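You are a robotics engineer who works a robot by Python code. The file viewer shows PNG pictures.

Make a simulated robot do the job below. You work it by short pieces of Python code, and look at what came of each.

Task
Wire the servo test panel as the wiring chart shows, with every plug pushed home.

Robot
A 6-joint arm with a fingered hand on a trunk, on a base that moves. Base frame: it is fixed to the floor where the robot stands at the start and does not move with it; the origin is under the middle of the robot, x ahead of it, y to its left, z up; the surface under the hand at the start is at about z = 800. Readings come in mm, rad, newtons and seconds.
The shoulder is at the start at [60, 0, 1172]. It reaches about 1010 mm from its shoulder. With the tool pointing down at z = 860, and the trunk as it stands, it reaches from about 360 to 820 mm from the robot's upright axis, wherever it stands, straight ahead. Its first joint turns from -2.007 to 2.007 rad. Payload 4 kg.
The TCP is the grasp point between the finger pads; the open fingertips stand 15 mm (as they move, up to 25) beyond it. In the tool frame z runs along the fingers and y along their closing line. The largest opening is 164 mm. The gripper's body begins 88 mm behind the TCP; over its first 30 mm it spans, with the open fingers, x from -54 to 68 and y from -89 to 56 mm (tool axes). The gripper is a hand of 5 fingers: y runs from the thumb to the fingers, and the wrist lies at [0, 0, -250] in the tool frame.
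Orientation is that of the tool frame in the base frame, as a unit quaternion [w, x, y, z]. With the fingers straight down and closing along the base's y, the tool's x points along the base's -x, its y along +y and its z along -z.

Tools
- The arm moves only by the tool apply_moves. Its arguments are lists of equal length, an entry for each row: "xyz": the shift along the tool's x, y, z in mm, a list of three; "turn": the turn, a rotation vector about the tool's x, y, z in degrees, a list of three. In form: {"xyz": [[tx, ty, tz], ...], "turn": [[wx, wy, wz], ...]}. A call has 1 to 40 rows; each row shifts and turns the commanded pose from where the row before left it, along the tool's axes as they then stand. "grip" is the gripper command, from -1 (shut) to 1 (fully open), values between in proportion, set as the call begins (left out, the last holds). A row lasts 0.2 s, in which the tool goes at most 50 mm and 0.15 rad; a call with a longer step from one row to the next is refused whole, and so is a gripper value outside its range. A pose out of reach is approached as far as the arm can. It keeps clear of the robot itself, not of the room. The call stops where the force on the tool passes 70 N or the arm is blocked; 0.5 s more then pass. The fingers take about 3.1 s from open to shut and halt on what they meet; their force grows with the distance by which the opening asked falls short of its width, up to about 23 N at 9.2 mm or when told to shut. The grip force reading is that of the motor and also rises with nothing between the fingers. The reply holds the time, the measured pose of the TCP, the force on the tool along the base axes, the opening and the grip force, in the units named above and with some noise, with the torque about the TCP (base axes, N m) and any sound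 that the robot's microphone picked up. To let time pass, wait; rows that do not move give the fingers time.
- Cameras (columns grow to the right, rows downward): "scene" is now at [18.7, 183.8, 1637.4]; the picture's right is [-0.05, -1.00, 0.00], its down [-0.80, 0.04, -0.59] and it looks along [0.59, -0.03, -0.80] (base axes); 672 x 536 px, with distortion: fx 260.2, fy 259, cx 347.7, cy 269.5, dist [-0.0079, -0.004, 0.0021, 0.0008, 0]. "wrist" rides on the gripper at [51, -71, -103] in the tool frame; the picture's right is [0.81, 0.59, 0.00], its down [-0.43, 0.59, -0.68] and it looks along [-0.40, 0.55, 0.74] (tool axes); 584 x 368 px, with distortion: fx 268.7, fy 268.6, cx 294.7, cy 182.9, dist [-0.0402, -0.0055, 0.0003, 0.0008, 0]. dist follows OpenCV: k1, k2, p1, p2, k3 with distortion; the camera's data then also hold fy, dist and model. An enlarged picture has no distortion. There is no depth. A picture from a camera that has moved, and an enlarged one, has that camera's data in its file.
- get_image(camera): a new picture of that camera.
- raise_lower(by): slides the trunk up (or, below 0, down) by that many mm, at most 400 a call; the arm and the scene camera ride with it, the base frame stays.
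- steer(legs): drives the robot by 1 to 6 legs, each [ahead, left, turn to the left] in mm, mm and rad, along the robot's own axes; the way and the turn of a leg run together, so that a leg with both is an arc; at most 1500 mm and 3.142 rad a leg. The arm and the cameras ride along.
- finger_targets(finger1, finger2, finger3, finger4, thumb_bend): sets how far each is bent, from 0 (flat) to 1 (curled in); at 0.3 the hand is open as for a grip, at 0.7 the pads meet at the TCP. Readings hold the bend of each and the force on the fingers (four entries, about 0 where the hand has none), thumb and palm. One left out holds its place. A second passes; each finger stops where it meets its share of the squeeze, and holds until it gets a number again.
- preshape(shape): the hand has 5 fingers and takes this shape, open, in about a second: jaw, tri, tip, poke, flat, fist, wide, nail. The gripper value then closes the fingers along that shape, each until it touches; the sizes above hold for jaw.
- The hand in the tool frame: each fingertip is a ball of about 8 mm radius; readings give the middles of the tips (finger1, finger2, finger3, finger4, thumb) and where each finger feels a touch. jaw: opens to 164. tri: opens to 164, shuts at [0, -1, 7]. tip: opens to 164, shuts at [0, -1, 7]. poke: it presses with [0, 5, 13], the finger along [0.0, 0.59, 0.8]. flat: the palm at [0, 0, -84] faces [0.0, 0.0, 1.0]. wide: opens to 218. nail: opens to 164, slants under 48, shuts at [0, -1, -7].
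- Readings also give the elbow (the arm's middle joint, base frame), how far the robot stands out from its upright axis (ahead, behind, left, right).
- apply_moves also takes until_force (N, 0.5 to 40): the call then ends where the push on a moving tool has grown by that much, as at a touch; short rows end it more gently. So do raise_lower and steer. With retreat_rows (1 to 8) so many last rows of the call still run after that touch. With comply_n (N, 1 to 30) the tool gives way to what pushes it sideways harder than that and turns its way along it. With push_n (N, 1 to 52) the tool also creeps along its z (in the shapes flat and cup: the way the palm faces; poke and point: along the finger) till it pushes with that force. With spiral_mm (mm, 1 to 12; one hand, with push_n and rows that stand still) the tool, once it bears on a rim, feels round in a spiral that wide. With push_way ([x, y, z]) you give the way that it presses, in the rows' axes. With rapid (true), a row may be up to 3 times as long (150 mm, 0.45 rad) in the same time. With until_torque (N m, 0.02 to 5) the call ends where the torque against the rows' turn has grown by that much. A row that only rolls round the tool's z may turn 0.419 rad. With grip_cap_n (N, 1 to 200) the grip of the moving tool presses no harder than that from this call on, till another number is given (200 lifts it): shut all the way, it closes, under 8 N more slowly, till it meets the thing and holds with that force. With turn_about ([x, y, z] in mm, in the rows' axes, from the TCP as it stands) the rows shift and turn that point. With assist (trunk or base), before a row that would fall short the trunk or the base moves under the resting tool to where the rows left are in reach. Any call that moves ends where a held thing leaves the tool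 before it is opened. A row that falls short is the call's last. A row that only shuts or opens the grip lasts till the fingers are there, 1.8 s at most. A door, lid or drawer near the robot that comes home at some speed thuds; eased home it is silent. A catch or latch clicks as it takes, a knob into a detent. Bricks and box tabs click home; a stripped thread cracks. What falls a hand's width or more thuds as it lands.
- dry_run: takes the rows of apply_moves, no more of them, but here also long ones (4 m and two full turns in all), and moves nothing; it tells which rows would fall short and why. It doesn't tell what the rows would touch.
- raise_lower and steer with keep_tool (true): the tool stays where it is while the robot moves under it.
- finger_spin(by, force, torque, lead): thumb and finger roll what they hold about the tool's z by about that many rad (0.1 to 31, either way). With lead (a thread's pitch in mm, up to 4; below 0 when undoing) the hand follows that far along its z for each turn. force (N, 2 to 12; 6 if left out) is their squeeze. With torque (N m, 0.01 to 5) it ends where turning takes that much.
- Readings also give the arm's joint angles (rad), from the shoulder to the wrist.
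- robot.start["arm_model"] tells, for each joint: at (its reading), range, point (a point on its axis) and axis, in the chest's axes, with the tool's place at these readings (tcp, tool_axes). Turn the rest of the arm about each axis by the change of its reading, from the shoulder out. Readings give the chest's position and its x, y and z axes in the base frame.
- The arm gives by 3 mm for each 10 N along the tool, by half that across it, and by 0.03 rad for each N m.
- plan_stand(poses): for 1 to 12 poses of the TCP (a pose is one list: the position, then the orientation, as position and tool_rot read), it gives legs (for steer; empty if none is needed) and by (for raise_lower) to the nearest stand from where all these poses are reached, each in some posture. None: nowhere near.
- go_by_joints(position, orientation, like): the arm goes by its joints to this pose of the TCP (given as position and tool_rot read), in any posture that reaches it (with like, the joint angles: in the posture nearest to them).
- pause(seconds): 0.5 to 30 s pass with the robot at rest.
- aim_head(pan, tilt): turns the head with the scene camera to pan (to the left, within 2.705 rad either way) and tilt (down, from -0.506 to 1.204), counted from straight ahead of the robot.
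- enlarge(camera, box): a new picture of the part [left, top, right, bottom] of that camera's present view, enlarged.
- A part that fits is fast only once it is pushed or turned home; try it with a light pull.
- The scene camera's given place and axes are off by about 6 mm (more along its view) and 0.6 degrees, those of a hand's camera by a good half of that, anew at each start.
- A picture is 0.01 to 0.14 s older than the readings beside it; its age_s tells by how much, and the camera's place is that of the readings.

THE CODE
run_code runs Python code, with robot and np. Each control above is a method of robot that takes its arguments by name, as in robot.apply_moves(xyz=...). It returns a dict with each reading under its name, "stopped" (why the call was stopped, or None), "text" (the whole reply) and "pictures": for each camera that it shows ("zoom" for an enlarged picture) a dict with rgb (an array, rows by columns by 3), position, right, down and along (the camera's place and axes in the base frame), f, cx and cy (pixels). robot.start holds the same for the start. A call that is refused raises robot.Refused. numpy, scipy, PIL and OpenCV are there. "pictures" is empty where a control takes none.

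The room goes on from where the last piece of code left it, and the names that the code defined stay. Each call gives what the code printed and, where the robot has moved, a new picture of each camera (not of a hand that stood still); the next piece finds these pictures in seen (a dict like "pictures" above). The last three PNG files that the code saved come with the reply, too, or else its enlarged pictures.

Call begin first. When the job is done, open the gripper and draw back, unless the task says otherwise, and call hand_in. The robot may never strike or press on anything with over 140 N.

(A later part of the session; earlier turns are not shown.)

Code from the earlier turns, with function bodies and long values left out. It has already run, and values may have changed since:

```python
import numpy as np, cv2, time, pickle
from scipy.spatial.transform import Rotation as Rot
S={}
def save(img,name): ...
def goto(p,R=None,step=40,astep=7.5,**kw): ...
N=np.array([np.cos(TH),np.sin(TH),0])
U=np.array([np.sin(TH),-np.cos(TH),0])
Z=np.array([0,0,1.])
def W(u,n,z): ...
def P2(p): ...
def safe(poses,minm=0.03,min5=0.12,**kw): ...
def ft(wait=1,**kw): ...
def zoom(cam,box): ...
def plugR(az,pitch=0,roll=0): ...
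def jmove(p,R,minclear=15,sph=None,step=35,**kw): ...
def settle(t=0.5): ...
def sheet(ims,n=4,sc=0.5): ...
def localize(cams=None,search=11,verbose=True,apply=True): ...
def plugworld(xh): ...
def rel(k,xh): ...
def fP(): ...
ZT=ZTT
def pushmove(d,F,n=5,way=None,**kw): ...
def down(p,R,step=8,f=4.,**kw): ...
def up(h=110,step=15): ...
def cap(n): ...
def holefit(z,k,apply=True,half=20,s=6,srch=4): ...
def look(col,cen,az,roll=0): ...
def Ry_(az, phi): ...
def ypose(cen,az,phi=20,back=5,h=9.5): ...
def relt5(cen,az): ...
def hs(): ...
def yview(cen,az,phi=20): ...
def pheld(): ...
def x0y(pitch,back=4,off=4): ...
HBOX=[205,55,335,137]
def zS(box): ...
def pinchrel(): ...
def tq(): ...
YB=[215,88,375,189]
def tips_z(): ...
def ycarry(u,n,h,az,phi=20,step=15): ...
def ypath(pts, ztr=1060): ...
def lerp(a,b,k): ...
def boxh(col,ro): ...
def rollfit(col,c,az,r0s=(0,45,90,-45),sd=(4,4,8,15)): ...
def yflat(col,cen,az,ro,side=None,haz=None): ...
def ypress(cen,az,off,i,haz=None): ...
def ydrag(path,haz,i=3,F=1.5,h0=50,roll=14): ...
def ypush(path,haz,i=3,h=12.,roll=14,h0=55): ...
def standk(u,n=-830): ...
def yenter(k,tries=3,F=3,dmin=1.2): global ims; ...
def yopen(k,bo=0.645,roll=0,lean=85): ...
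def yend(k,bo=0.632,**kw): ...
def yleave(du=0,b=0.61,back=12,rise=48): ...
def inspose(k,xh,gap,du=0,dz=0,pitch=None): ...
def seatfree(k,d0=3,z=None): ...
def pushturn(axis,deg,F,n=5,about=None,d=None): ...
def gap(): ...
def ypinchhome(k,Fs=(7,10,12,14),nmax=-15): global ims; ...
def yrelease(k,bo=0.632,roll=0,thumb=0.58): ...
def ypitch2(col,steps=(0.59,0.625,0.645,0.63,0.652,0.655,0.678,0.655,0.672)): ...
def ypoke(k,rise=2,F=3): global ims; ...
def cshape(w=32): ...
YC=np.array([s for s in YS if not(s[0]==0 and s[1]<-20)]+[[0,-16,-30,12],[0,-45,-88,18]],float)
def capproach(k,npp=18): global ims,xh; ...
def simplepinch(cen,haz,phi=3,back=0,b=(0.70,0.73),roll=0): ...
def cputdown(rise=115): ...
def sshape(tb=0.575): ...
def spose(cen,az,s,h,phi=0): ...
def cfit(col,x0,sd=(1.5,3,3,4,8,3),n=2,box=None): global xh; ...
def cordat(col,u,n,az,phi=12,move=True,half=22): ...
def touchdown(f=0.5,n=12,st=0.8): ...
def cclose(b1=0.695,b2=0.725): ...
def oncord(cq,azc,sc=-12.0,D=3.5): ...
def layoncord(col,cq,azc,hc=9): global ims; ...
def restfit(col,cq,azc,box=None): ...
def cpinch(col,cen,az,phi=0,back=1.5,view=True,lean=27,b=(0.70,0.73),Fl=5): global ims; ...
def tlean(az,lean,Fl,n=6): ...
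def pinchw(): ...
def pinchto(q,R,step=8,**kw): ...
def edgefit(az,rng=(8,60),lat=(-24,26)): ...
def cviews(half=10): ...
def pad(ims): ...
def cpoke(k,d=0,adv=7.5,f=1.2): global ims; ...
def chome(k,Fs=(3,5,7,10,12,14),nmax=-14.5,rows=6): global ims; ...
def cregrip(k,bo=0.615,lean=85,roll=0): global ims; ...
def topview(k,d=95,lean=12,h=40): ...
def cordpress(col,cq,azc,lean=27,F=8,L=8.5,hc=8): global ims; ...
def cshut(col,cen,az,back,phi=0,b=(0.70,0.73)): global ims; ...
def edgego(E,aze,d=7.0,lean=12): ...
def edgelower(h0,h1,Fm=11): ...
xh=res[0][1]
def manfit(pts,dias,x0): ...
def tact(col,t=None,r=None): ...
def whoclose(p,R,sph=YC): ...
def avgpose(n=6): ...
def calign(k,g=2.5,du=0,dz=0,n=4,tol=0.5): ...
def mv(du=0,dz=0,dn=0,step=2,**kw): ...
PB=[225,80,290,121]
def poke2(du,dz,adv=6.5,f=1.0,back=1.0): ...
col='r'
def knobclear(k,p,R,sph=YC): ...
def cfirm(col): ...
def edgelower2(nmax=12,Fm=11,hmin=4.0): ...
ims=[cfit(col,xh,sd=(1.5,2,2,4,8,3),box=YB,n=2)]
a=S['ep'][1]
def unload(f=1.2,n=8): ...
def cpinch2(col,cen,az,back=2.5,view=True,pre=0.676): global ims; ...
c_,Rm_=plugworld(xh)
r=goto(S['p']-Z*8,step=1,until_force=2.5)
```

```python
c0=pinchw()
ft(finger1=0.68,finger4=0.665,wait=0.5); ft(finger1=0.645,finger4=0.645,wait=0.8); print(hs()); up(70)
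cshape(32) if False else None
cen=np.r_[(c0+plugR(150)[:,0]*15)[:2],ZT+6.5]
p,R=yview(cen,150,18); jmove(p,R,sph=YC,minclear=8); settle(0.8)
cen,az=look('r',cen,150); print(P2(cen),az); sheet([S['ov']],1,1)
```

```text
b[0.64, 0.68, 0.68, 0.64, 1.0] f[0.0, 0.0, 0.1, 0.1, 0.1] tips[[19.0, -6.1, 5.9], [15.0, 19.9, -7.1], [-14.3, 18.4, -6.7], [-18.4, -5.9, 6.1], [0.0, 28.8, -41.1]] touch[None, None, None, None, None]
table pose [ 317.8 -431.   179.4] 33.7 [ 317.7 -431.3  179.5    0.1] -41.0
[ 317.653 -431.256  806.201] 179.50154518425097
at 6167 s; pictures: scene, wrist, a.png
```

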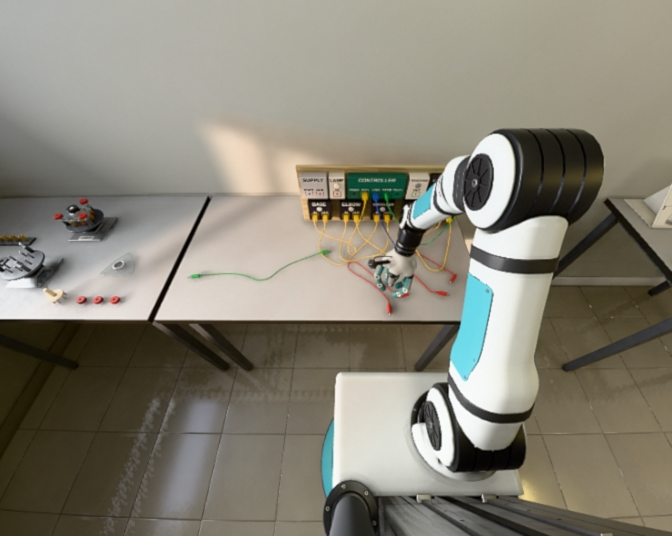

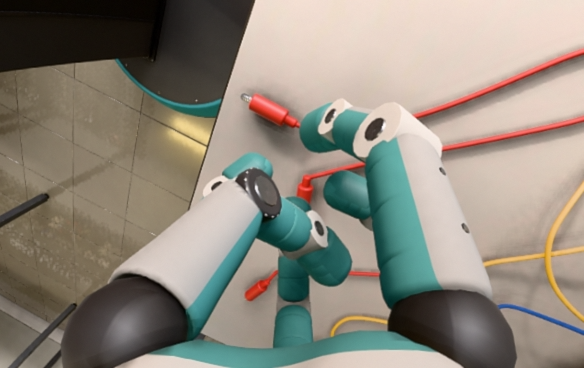

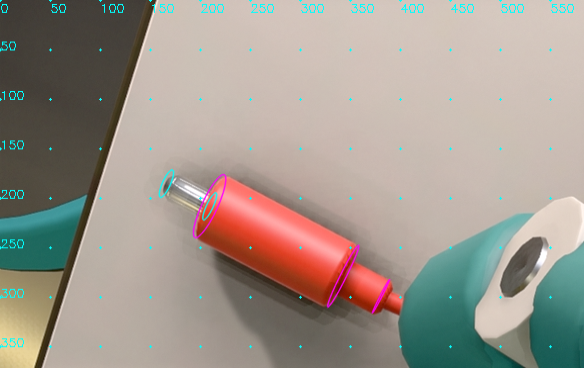

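```python
ims=[]; ok=cpinch2('r',cen,az,back=2.5); print(ok); sheet(ims,2,1)
```

```text
table pose [ 317.  -431.   179.4] 37.9 [ 316.8 -431.3  179.2    0.1] -39.5
pre [[-6.0, -13.5, 13.5], [-5.7, 13.2, 12.9]]
down [[-5.7, -13.5, 9.8], [-4.6, 13.2, 11.7]] [4.6, 0.1, 0.0, 0.3, 0.1, 0.0] [-0.7  4.  -0.4]
shut [[-8.1, -9.7, 8.6], [-7.0, 12.2, 9.1]] [1.1 9.9 0.2] [9.3, 0.0, 0.0, 12.3, 0.1, 0.1] 21.9
unloaded [0.2 1.7 0.7] [8.5, 0.0, 0.0, 8.0, 0.0, 0.0] 23.1
b[0.66, 0.68, 0.68, 0.66, 1.0] f[7.7, 0.0, 0.0, 7.6, 0.0] tips[[12.5, -5.4, 9.3], [15.0, 19.9, -7.1], [-14.3, 18.4, -6.7], [-9.1, -12.2, 9.1], [-0.2, 27.8, -41.3]] touch[[-5.8, -2.3, 1.6], None, None, [4.9, 2.9, 2.5], None] 21.6
xh [  2.9 -14.4  13.6 -16.5  -0.1  -0. ] -14.9 [[-5.9, -11.8, 4.3], [-29.4, -21.4, 20.8], [-36.3, 7.2, 20.4], [-5.5, 10.9, 4.5], [-41.2, -9.0, 55.0]]
True
at 6190 s; pictures: scene, wrist, a.png
```

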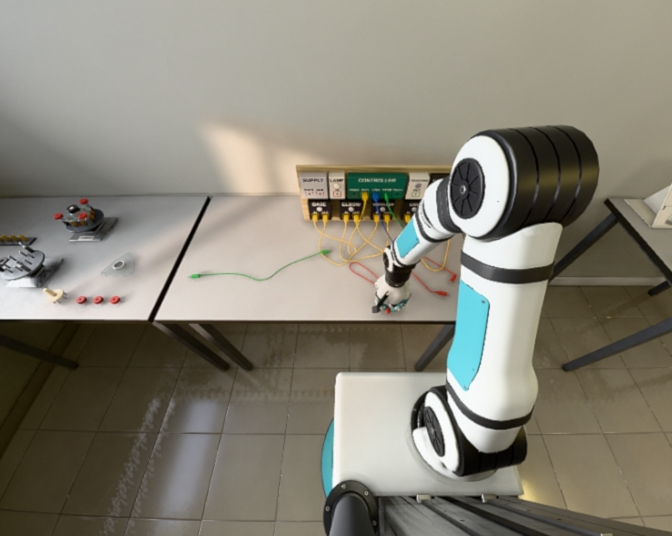

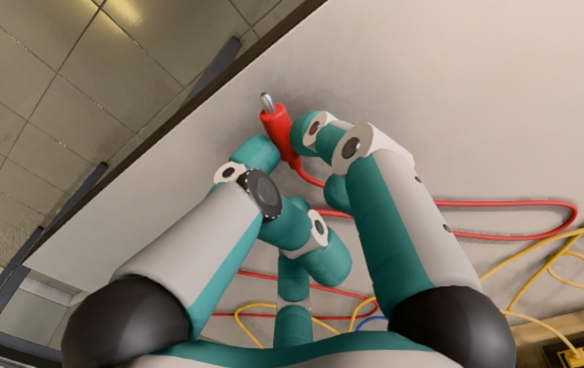

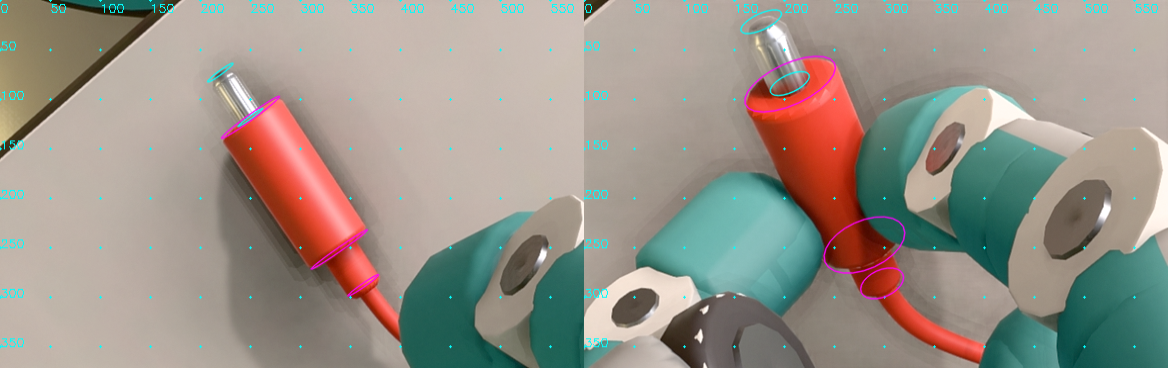

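```python
cputdown(rise=70); ft(finger1=0.645,finger4=0.645,wait=0.5); print(hs())
def cpinch2(col,cen,az,back=2.5,view=True,pre=0.672,b=(0.695,0.73),lift=True):
    global ims
    S['holding']=True; S['deep']=False; cap(200)
    if view:
        p,R=yview(cen,az,18); jmove(p,R,sph=YC,minclear=8); settle(0.8); cen,az=look(col,cen,az); ims.append(S['ov']); S['last']=(cen,az)
    p,R=ypose(cen,az,0,back,h=9); safe([(p+Z*35,R)]); down(p+Z*12,R); settle(0.5)
    ft(finger1=0.664,finger4=0.664,wait=0.5)
    for i in range(2):
        t=np.array(relt5(cen,az)); e=(t[0]+t[3])/2; a,l,_=plugR(az).T
        rl=np.arctan2(t[3,2]-t[0,2],t[3,1]-t[0,1]); yw=np.arctan2(t[3,0]-t[0,0],t[3,1]-t[0,1])
        Rn=Rot.from_rotvec(-a*rl*0.5+Z*yw*0.4).as_matrix()@S['R']; q=pinchw()-l*e[1]*(1,0.6)[i]-a*(e[0]+back+1.5)*(1,0.6)[i]+Z*((17,15)[i]-e[2])
        pinchto(q,Rn,step=3); settle(0.5)
    ft(finger1=pre,finger4=pre,wait=0.5); print('pre',relt5(cen,az)[::3])
    goto(S['p']-Z*2,step=1.2); settle(0.5)
    touchdown(0.5,12,0.7); print('down',relt5(cen,az)[::3],S['r']['finger forces'],fP())
    if max(tips_z()[[0,3]])>12.5 or max(S['r']['finger forces'][1:3])>0.8: raise Exception('not on table')
    unload(1.0,3)
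    for x in b:
        ft(finger1=x,finger4=x,wait=0.5); print('shut',relt5(cen,az)[::3],fP(),S['r']['finger forces'],gap())
    up(9,3); settle(); print(hs(),gap())
    if not pheld(): return False
    ims.append(cfit(col,x0y(2,back+2.5,3.5),sd=(1.5,2,2,4,6,3),box=YB)); return True
ims=[]; ok=cpinch2('r',W(316,-432,ZT+6.5),168,back=2.5); print(ok); sheet(ims,2,1)
```

```text
b[0.64, 0.68, 0.68, 0.64, 1.0] f[0.0, 0.1, 0.0, 0.1, 0.0] tips[[18.9, -6.9, 6.9], [15.0, 19.9, -7.1], [-14.3, 18.4, -6.7], [-19.5, -5.1, 6.8], [0.5, 28.6, -40.3]] touch[None, None, None, None, None]
table pose [ 313.7 -437.8  175.3] 36.6 [ 313.4 -438.1  175.5    0.2] -41.6
pre [[-3.9, -13.4, 15.6], [-4.9, 13.8, 15.7]]
down [[-4.5, -12.9, 8.5], [-2.3, 12.1, 9.7]] [3.6, 0.1, 0.0, 0.4, 0.0, 0.0] [-0.5  2.   0.4]
shut [[-5.5, -10.9, 8.4], [-6.2, 13.1, 8.8]] [-0.2  3.5  0.4] [5.9, 0.1, 0.0, 6.3, 0.0, 0.1] 24.0
shut [[-7.3, -10.5, 10.7], [-7.6, 12.1, 10.9]] [-0.1  2.  -0.3] [7.3, 0.0, 0.0, 7.3, 0.0, 0.0] 22.6
b[0.68, 0.68, 0.68, 0.68, 1.0] f[6.5, 0.0, 0.1, 6.4, 0.0] tips[[10.9, -2.0, 6.9], [15.0, 19.9, -7.1], [-14.3, 18.4, -6.7], [-11.7, -1.6, 7.1], [-0.3, 28.1, -41.2]] touch[[-5.2, 0.6, 0.6], None, None, [6.5, -0.3, 2.3], None] 22.6
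xh [-0.8 -7.3 11.7  3.6  2.1  0. ] -22.9 [[-6.2, -11.3, 4.6], [-28.9, -14.0, 17.8], [-25.5, 15.1, 17.5], [-5.2, 11.2, 4.4], [-37.3, 1.9, 51.6]]
True
at 6221 s; pictures: scene, wrist, a.png
```

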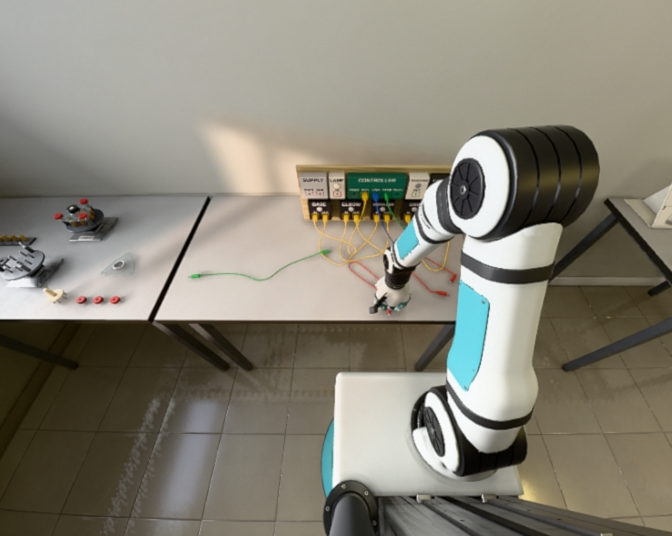

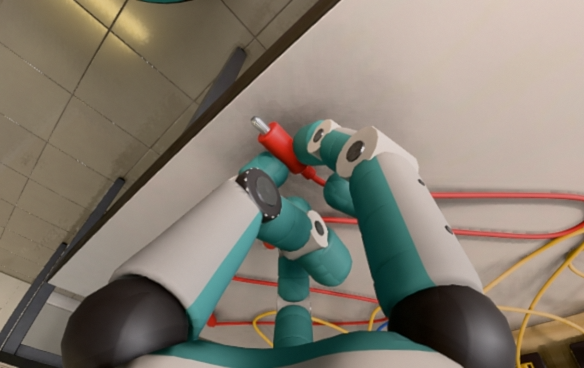

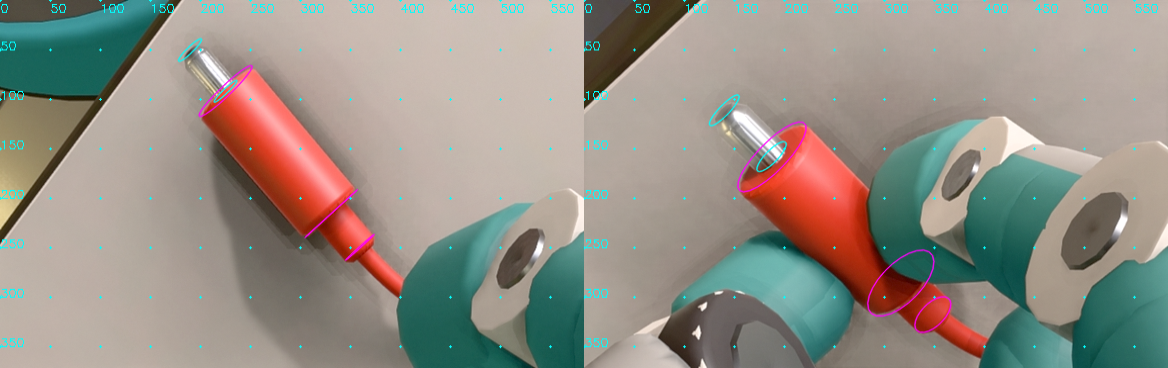

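```python
r=pinchto(W(312,-445,ZT+24),Ry_(178,14),step=5); settle(0.6)
E,aze=edgefit(178); ims=[S['ov']]
edgego(E,aze,d=6.8,lean=15); edgelower2(14)
ims.append(zoom('wrist',YB)['rgb']); sheet(ims,2,1); print(hs())
```

```text
edge [ 312.4 -467.5  799.7] az 180.2 20 25
at 6.3 12.3 [0.  0.2 0.1] 22.6
6.3 12.4 [ 0.6 -0.   0.1] [6.5, 0.0, 0.0, 6.5] 22.6
6.5 11.9 [-0.1  1.7 -0.1] [7.0, 0.0, 0.0, 6.6] 22.6
6.7 10.1 [-0.5  3.4  0.1] [8.1, 0.0, 0.0, 7.5] 22.6
7.8 8.4 [ 0.7  5.7 -0.4] [9.6, 0.0, 0.1, 8.7] 22.6
7.6 8.2 [-0.4  8.2 -0.5] [11.7, 0.0, 0.0, 9.1] 22.6
7.4 8.0 [-0.8 11.2 -0.6] [13.9, 0.1, 0.0, 9.5] 22.6
b[0.69, 0.68, 0.68, 0.67, 1.0] f[13.9, 0.1, 0.0, 9.5, 0.0] tips[[10.9, -2.0, 6.9], [15.0, 19.9, -7.1], [-14.3, 18.4, -6.7], [-11.7, -2.2, 8.5], [0.1, 28.1, -39.9]] touch[[-2.9, 1.8, 4.3], None, None, [5.3, -0.2, 0.1], None]
at 6233 s; pictures: scene, wrist, a.png
```

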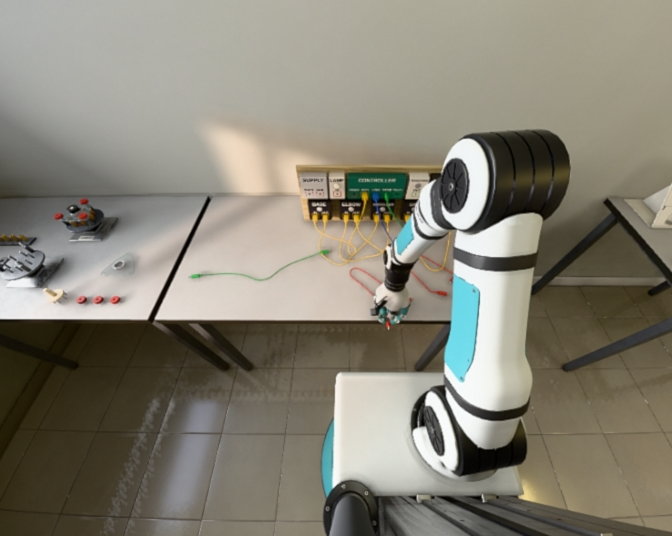

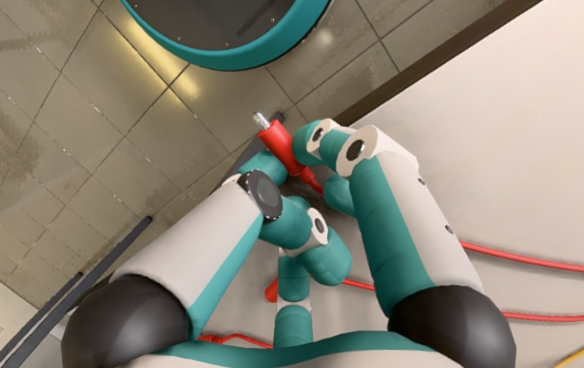

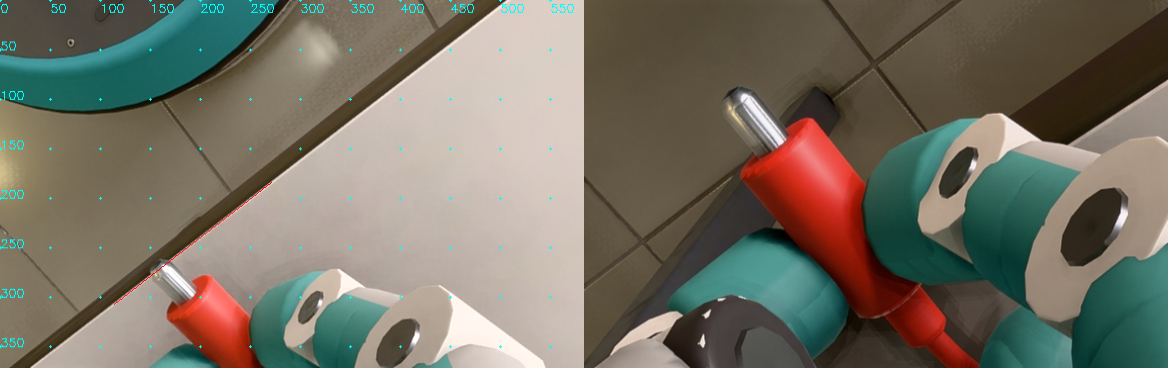

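```python
mv(dz=3.5,step=1.5); print(fP()); mv(dn=-1.8,step=1); print(fP()); edgelower2(9)
ims=[zoom('wrist',YB)['rgb']]; sheet(ims,2,1); print(hs())
```

```text
[-0.1  2.7 -0.3]
[-0.1  2.1  0.2]
6.6 10.7 [-0.4  2.1  0.8] [7.4, 0.0, 0.0, 6.7] 23.6
8.1 10.2 [0.5 5.  0.3] [8.2, 0.0, 0.0, 8.0] 23.6
8.2 10.1 [ 1.4  5.4 -0.4] [7.6, 0.0, 0.1, 9.1] 23.6
8.1 9.4 [ 1.3  8.  -0.2] [8.7, 0.0, 0.1, 10.2] 23.6
8.2 9.3 [ 0.5  8.6 -0.5] [9.4, 0.0, 0.1, 9.8] 23.6
9.8 8.5 [-0.2  9.8 -0.4] [10.4, 0.1, 0.0, 10.2] 23.6
9.8 7.4 [-0.9  9.6 -1.3] [10.4, 0.0, 0.0, 10.0] 23.6
10.6 5.1 [-0.5  9.1 -1.9] [10.6, 0.1, 0.1, 9.9] 22.1
10.9 3.0 [-0.3  6.2 -2.2] [9.2, 0.1, 0.0, 8.8] 21.8
b[0.68, 0.68, 0.68, 0.67, 1.0] f[9.2, 0.1, 0.0, 8.8, 0.0] tips[[10.0, -3.0, 7.1], [15.0, 19.9, -7.1], [-14.3, 18.4, -6.7], [-11.8, -3.4, 8.1], [-0.4, 28.2, -41.1]] touch[[-3.9, 1.0, 1.9], None, None, [5.6, 0.1, 0.3], None]
at 6244 s; pictures: scene, wrist, a.png
```

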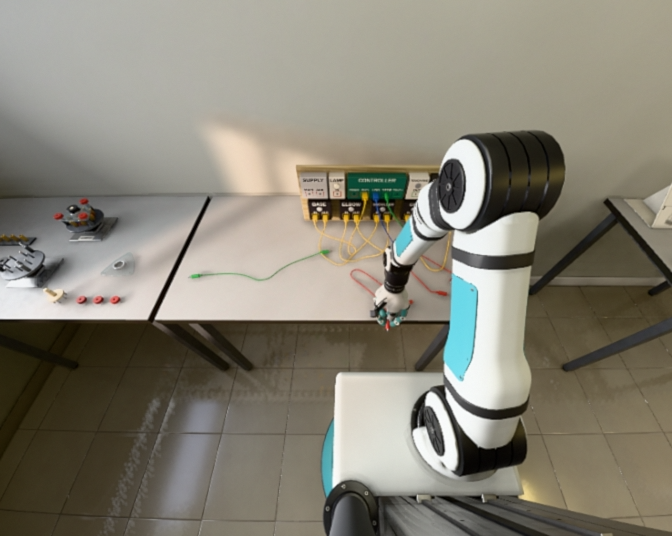

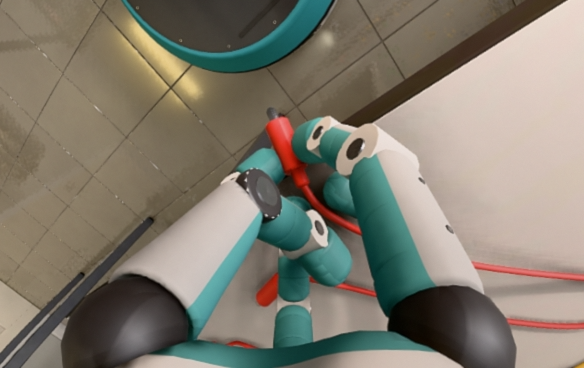

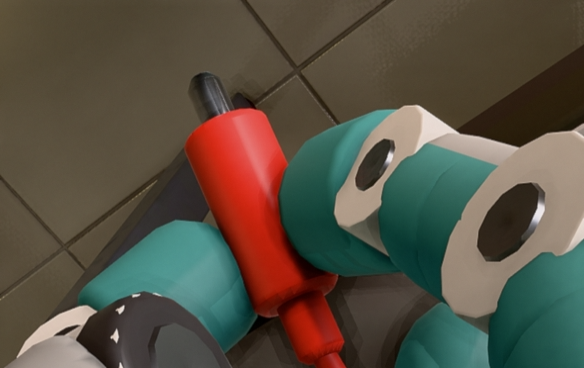

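```python
def edgeleave():
    a=S['ep'][1]
    goto(S['p']+Z*8,step=1.5); goto(S['p']+Z*30,step=4); goto(S['p']-a*45+Z*10,step=6); settle(0.5); print(hs(),gap(),fP()); S['deep']=gap()<20
edgeleave()
ims=[cfit(col,x0y(50,6,2.5),sd=(1.5,2,2,5,8,3),box=YB,n=3)]; sheet(ims,2,1)
```

```text
b[0.68, 0.68, 0.68, 0.67, 1.0] f[6.3, 0.0, 0.0, 6.2, 0.0] tips[[11.5, -2.5, 7.0], [15.0, 19.9, -7.1], [-14.3, 18.4, -6.7], [-12.2, -2.7, 7.6], [1.0, 28.1, -40.8]] touch[[-5.9, 1.5, 0.9], None, None, [6.3, 0.9, 1.6], None] 23.7 [-0.5 -0.4  0.1]
xh [-0.1 -6.4 13.9 -1.2 38.1 -0. ] -30.9 [[-7.1, -11.8, 3.0], [-33.4, -15.9, 0.3], [-32.6, 13.5, 0.9], [-7.1, 11.9, 2.7], [-60.9, -2.5, 21.8]]
at 6251 s; pictures: scene, wrist, a.png
```

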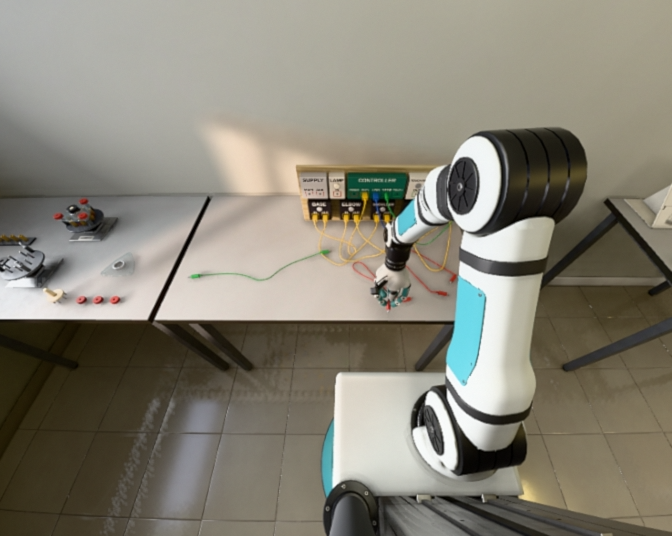

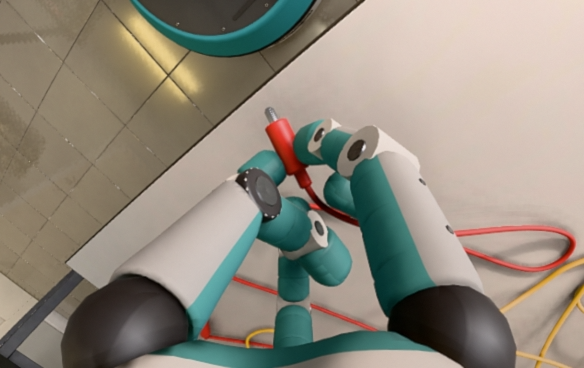

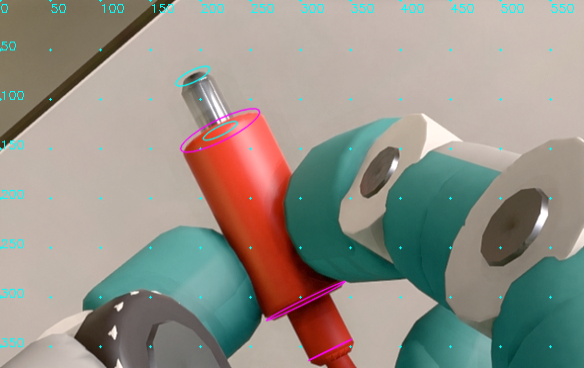

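```python
K='LAMP'; S['np']=0; S['roll']=0; S['dzs']=0
ycarry(300,-400,80,215,phi=30,step=12); print(gap())
ycarry(262,-350,120,260,phi=36,step=12); print(gap())
standk(415,-830)
ycarry(205,-285,155,305,phi=38,step=12); print(gap())
ycarry(155,-205,175,338,phi=38,step=12); print(gap())
ims=[cfit(col,xh,sd=(1.5,2,2,4,6,3),box=YB,n=2)]
p,R=inspose(K,xh,42); jmove(p,R,sph=YC,step=8,minclear=5); settle(0.6); print(S['r']['joint angles'],gap())
try: localize()
except Exception as e: print(e)
ims.append(cfit(col,xh,sd=(1.5,2,2,4,6,3),box=YB,n=2)); print(rel(K,xh)); sheet(ims,2,1)
```

```text
carry [ 300. -399.  880.] [-0.2 -0.3 -0. ] [6.4, 0.0, 0.0, 6.2, 0.0, 0.0] [-0.281, 0.618, 0.0, 1.868, -0.176, 1.164, -0.216]
23.7
carry [ 260. -352.  918.] [-0.2 -0.3  0. ] [6.3, 0.0, 0.0, 6.2, 0.1, 0.0] [-0.499, 0.597, 0.0, 1.817, -0.515, 1.196, -0.593]
23.7
stand None [ 414.35 -832.79   -0.   1129.1 ]
carry [ 204. -286.  956.] [-0.   0.5 -0.2] [6.3, 0.0, 0.0, 6.3, 0.1, 0.0] [-0.702, 0.515, 0.0, 1.857, -0.806, 1.014, -0.953]
23.7
carry [ 156. -203.  976.] [ 0.4 -0.  -0.2] [6.4, 0.0, 0.0, 6.2, 0.1, 0.0] [-0.642, 0.501, 0.0, 1.82, -0.983, 0.691, -1.367]
23.7
xh [ 0.1 -6.4 13.8 -1.5 36.1 -0. ] -30.9 [[-6.8, -11.6, 3.2], [-33.1, -15.8, 1.3], [-32.4, 13.5, 1.9], [-6.9, 12.1, 2.8], [-59.7, -0.8, 24.2]]
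[-0.487, 0.599, 0.0, 1.637, -0.696, 0.414, -2.11] 23.7
loc ['MAIN', 'AUX', 'LAMP'] du,dn,dz,dth [-0.355  0.28   0.111 -0.   ] sd [0.38 0.32 0.45] res 0.5
xh [ 0.4 -6.5 12.8 -1.8 35.1 -0. ] -37.7 [[-6.3, -11.3, 2.4], [-32.6, -15.6, 1.0], [-32.1, 13.7, 1.6], [-6.5, 12.4, 2.0], [-58.8, -0.7, 24.4]]
[ -1.39  -0.59 -44.63]
at 6272 s; pictures: scene, wrist, a.png
```

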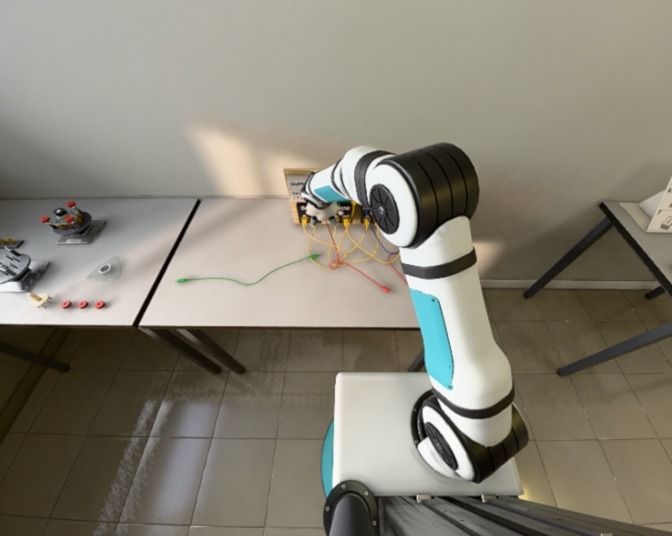

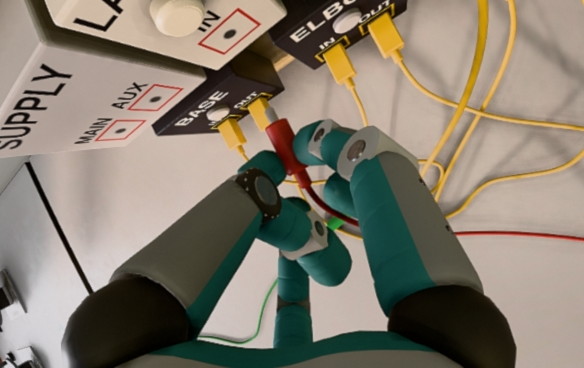

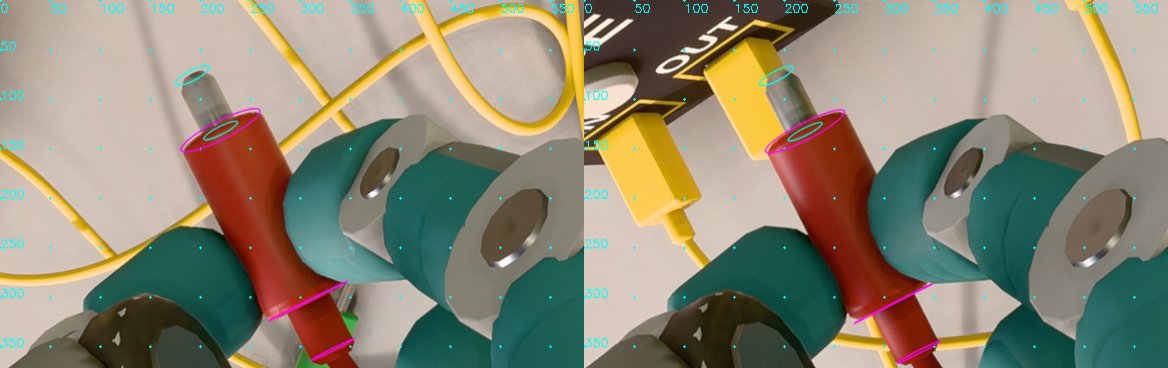

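```python
safe([inspose(K,xh,28),inspose(K,xh,14)],step=6,until_force=2.5); settle(0.6); print(fP(),gap())
holefit(zS(HBOX),K,srch=7,half=23); ims=[cfit(col,xh,sd=(1,1.5,1.5,3,4,3),box=YB,n=2)]; print(rel(K,xh))
e=rel(K,xh); mv(0.7-e[0],1.7-e[1],-5-e[2],step=3,until_force=2); holefit(zS(HBOX),K); print(rel(K,xh),fP(),knobclear(K,S['p'],S['R']))
ims+=cviews(); sheet(pad(ims),2,1)
```

```text
[ 0.3 -0.2 -0. ] 23.7
hole apparent -0.8,-3.4 score 75,94 -> du 0.6 dn -1.3 dz -0.1
xh [ 0.3 -6.4 13.1 -3.3 33.2 -0. ] -36.1 [[-5.9, -11.6, 3.0], [-32.2, -16.6, 2.5], [-32.4, 12.7, 3.0], [-6.8, 12.1, 2.6], [-58.1, -3.3, 25.6]]
[  0.98  -0.62 -14.22]
hole apparent -2.2,1.1 score 89,49 -> du -2.6 dn 0.3 dz 0.0
[ 2.55  3.38 -5.62] [ 0.1 -0.3  0. ] (21.9, [-20.0, -7.0, 6.0, 9.0])
at 6280 s; pictures: scene, wrist, a.png
```

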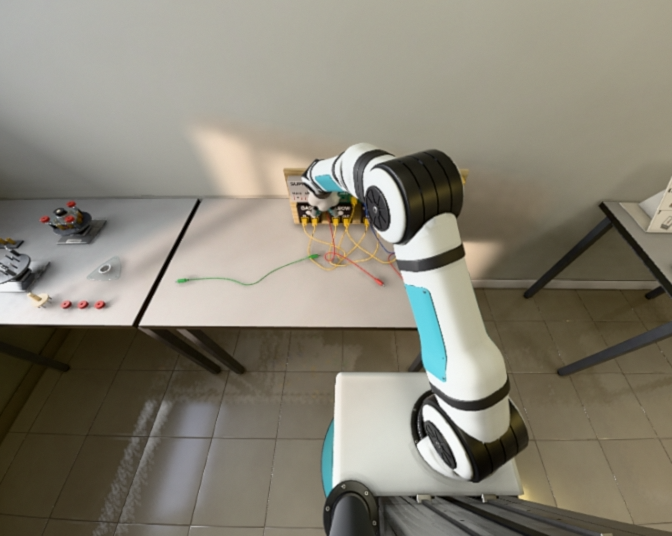

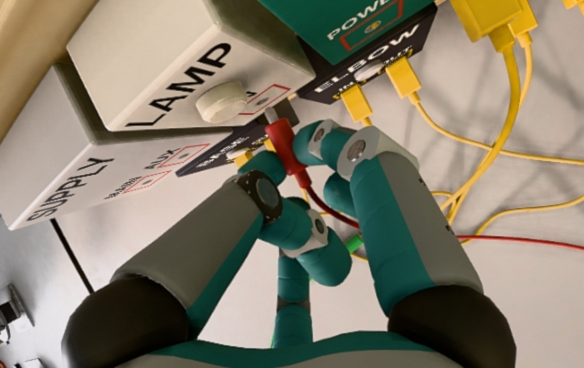

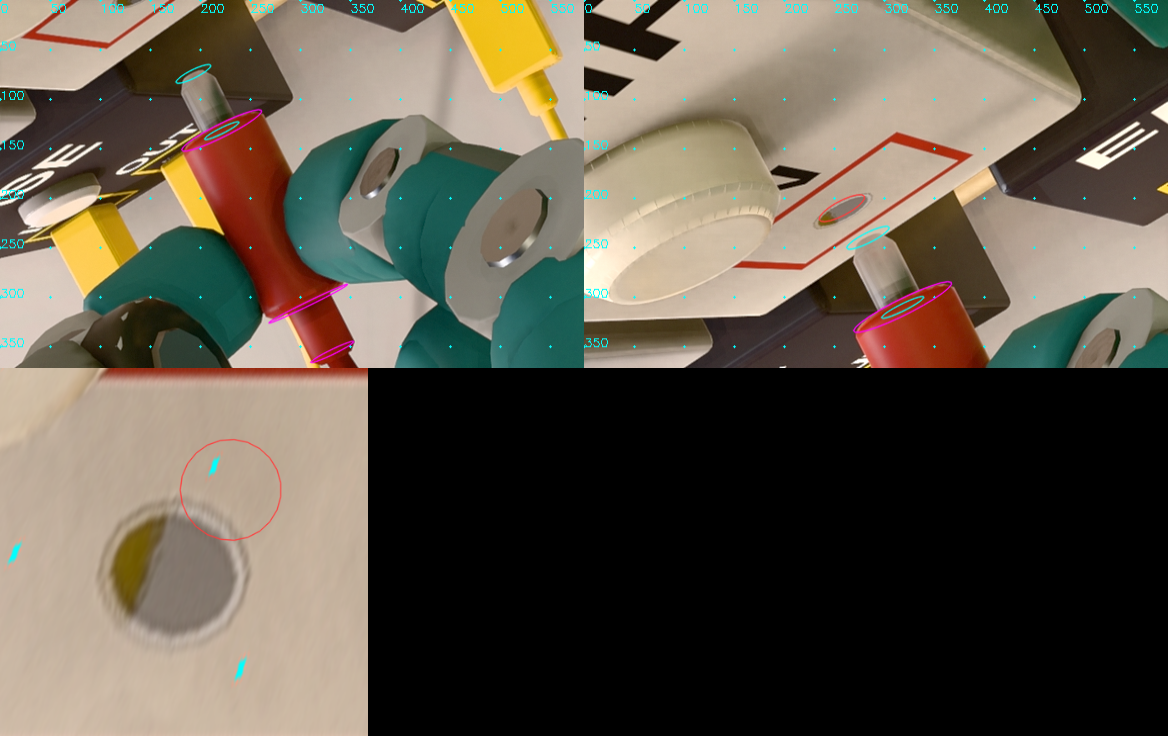

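```python
ims=[]; poke2(-1.0,-0.1,back=-2.0,adv=8); sheet(ims,1,1)
```

```text
poke True [ 2.69  2.58 -2.5 ] [2.32 3.08 1.29] [-0.3 -0.2 -0.3] [6.1, 0.0, 0.0, 6.2, 0.0, 0.1] 23.3
at 6284 s; pictures: scene, wrist, a.png
```

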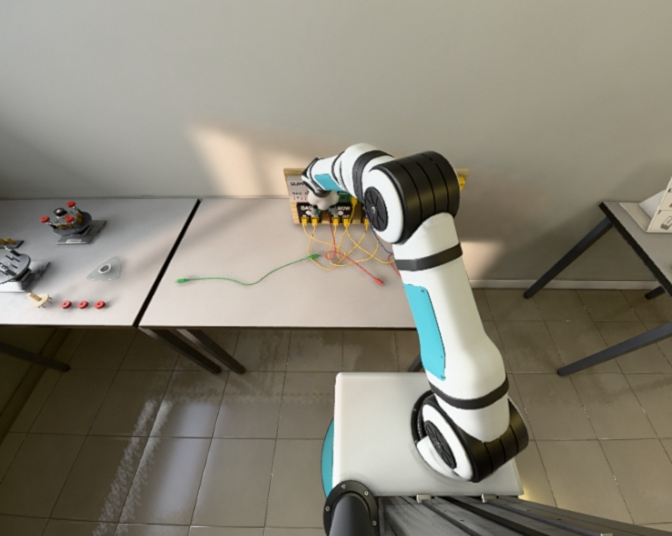

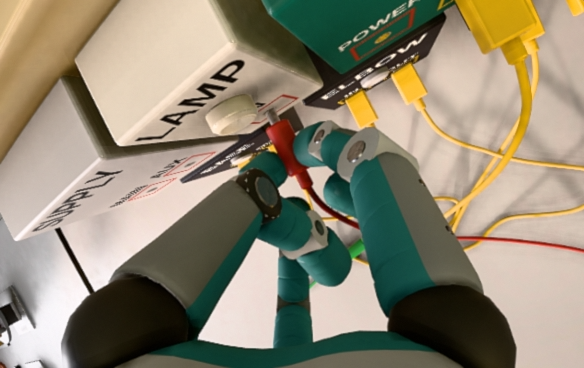

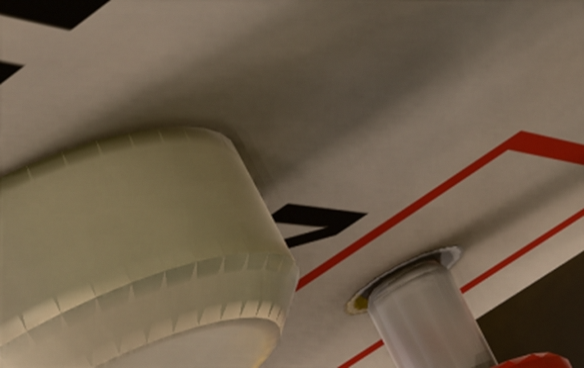

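```python
print(pinchrel()); ims=[]; ok=chome(K,Fs=(2.5,4,5.5),nmax=-20); ims.append(zoom('wrist',PB)['rgb']); print(ok,hs(),knobclear(K,S['p'],S['R'])); sheet(ims,2,1)
```

```text
[  0.8 -29.5   4.8]
2.5 [  0.3 -28.8   4.1] [-0.2 -0.2 -2.2] [6.3, 0.0, 0.0, 6.4, 0.1, 0.1] 23.0
4 [  1.1 -27.1   3.6] [-0.1 -0.  -2.8] [6.4, 0.0, 0.1, 6.5, 0.1, 0.1] 23.0
5.5 [  0.6 -27.8   3.9] [ 0.1  0.3 -3.8] [6.7, 0.0, 0.1, 6.7, 0.0, 0.1] 22.6
False b[0.69, 0.68, 0.68, 0.68, 1.0] f[6.7, 0.0, 0.1, 6.7, 0.0] tips[[10.9, 0.8, 5.4], [15.0, 19.9, -7.1], [-14.3, 18.4, -6.7], [-11.7, -0.1, 7.3], [-0.3, 28.7, -39.9]] touch[[-5.3, 0.4, 2.7], None, None, [5.5, 1.3, 0.6], None] (12.2, [0.0, -16.0, -30.0, 12.0])
at 6290 s; pictures: scene, wrist, a.png
```

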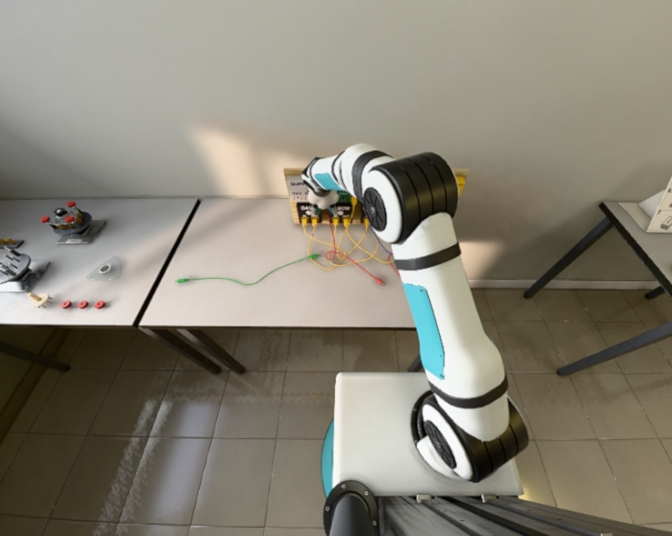

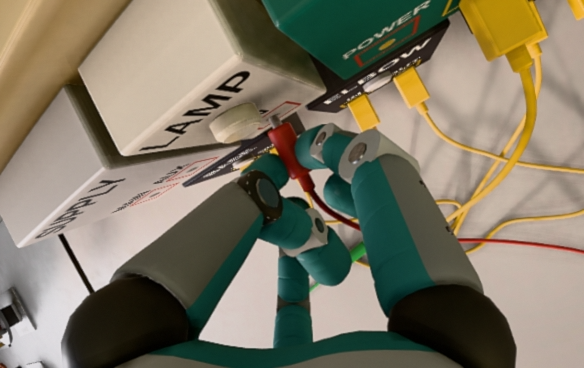

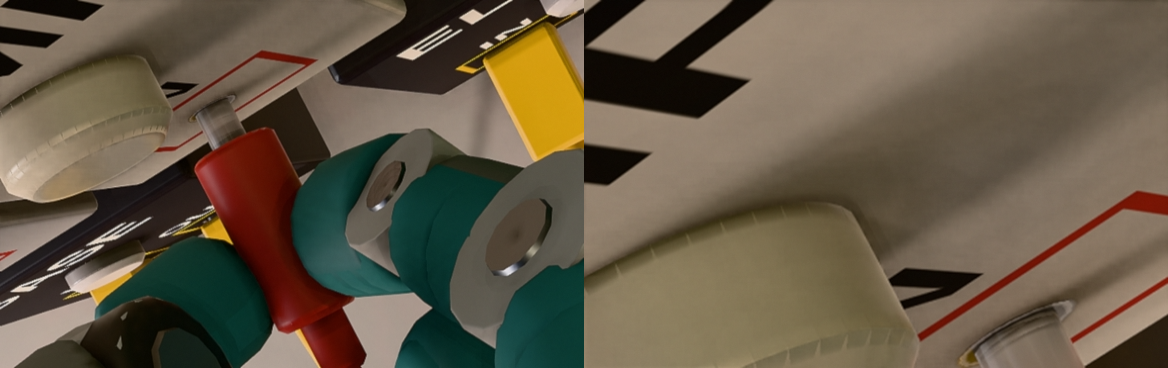

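```python
pushmove(-Z*1.0-U*0.4,5,5); settle(0.5); print(pinchrel(),fP(),gap())
ims=[]; ok=chome(K,Fs=(7,8.5),nmax=-20); print(ok,hs(),knobclear(K,S['p'],S['R'])); sheet(ims,2,1)
```

```text
[  0.1 -27.1   1.1] [ 0.1  0.2 -4.4] 22.6
7 [ -0.3 -25.7   1.7] [ 0.3  0.3 -6. ] [7.0, 0.0, 0.0, 7.2, 0.1, 0.0] 22.7
8.5 [  0.7 -23.2  -0.2] [-0.2  0.7 -6.3] [7.4, 0.0, 0.1, 7.1, 0.0, 0.1] 22.7
False b[0.7, 0.68, 0.68, 0.69, 1.0] f[7.4, 0.0, 0.1, 7.1, 0.0] tips[[10.9, 2.3, 6.4], [15.0, 19.9, -7.1], [-14.3, 18.4, -6.7], [-11.8, 0.7, 6.2], [0.0, 27.8, -41.2]] touch[[-5.2, 1.5, 1.4], None, None, [6.4, 1.3, 2.2], None] (6.6, [0.0, -16.0, -30.0, 12.0])
at 6296 s; pictures: scene, wrist, a.png
```

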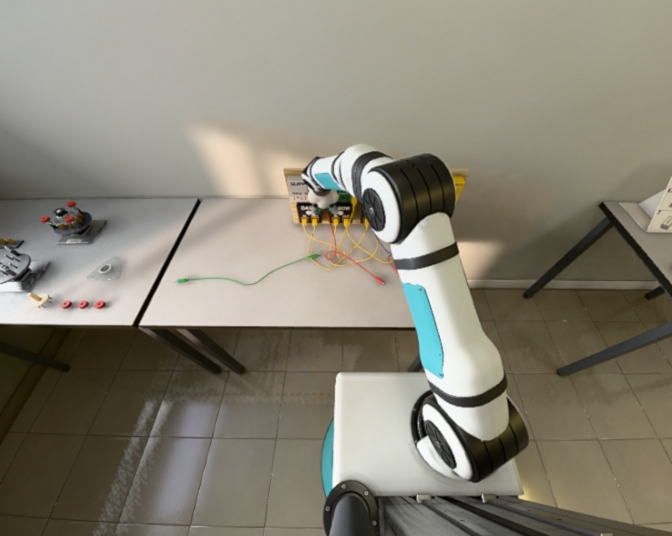

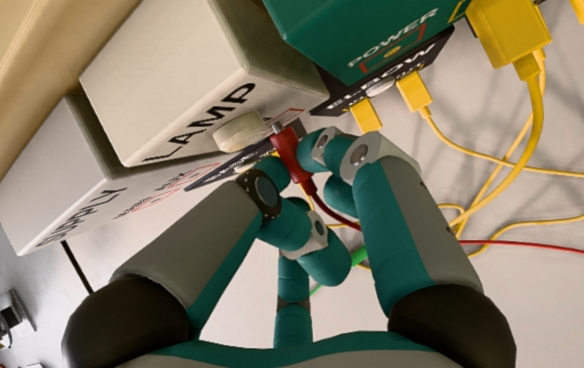

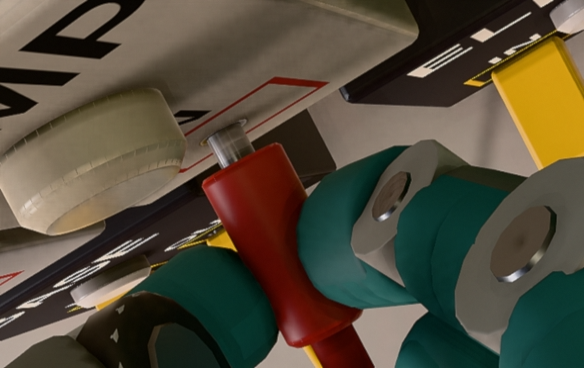

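```python
pushmove(Z*1.0,7.5,4); settle(0.5); print(pinchrel(),fP(),gap())
ims=[]; ok=chome(K,Fs=(10,),nmax=-20); print(ok,hs(),knobclear(K,S['p'],S['R'])); sheet(ims,2,1)
```

```text
[  0.6 -23.    0.3] [ 0.1  0.2 -6.8] 22.7
10 [  0.4 -22.7   1.4] [-0.1  0.9 -8.3] [7.5, 0.0, 0.0, 7.2, 0.1, 0.1] 20.8
False b[0.7, 0.68, 0.68, 0.69, 1.0] f[7.5, 0.0, 0.0, 7.2, 0.1] tips[[9.7, 3.4, 5.4], [15.0, 19.9, -7.1], [-14.3, 18.4, -6.7], [-11.1, 1.8, 6.9], [-0.4, 28.4, -41.6]] touch[[-3.2, 1.0, 1.7], None, None, [5.4, 1.6, 1.4], None] (5.0, [0.0, -16.0, -30.0, 12.0])
at 6300 s; pictures: scene, wrist, a.png
```

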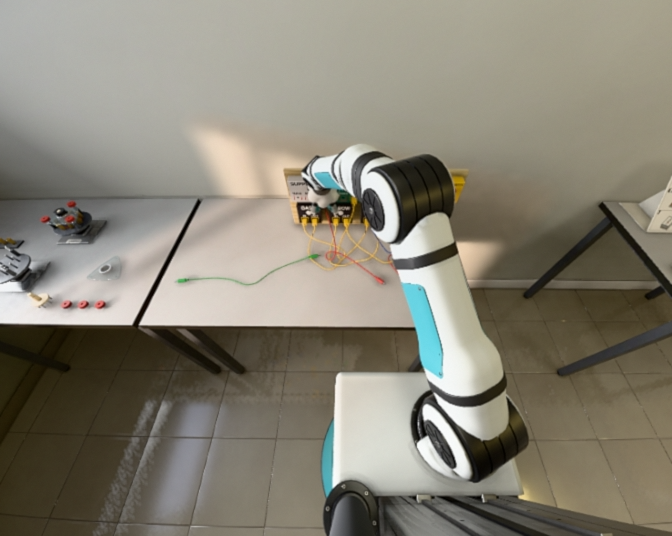

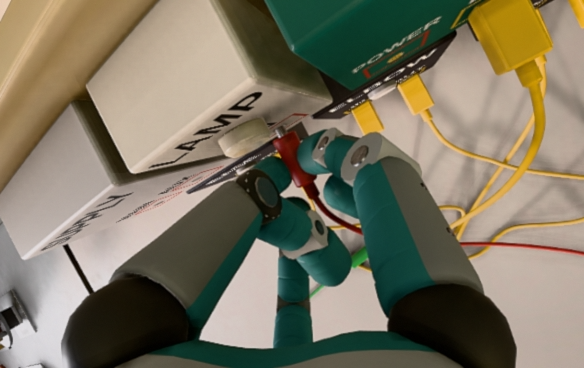

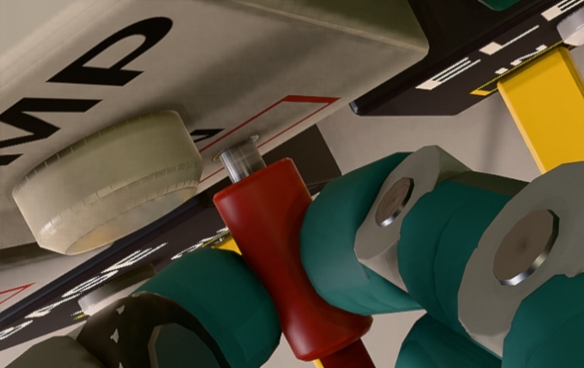

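```python
pushmove(Z*0,1,8); settle(0.5); print(pinchrel(),fP(),gap()); ims=[zoom('wrist',YB)['rgb']]
for i in range(4):
    mv(dn=-0.8,step=0.8); print(pinchrel(),fP(),gap())
    if fP()[2]>0.9: break
ims.append(zoom('wrist',YB)['rgb']); sheet(ims,2,1)
```

```text
[  1.  -23.3   2.6] [-0.3 -0.8 -2.8] 19.8
[  0.5 -24.7   2.2] [ 0.1 -0.6 -0.9] 22.7
[  2.  -23.5   4.2] [ 0.3 -0.8 -0.4] 21.4
[  0.8 -23.8   4.2] [-0.1 -1.2  1.1] 22.1
at 6306 s; pictures: scene, wrist, a.png
```

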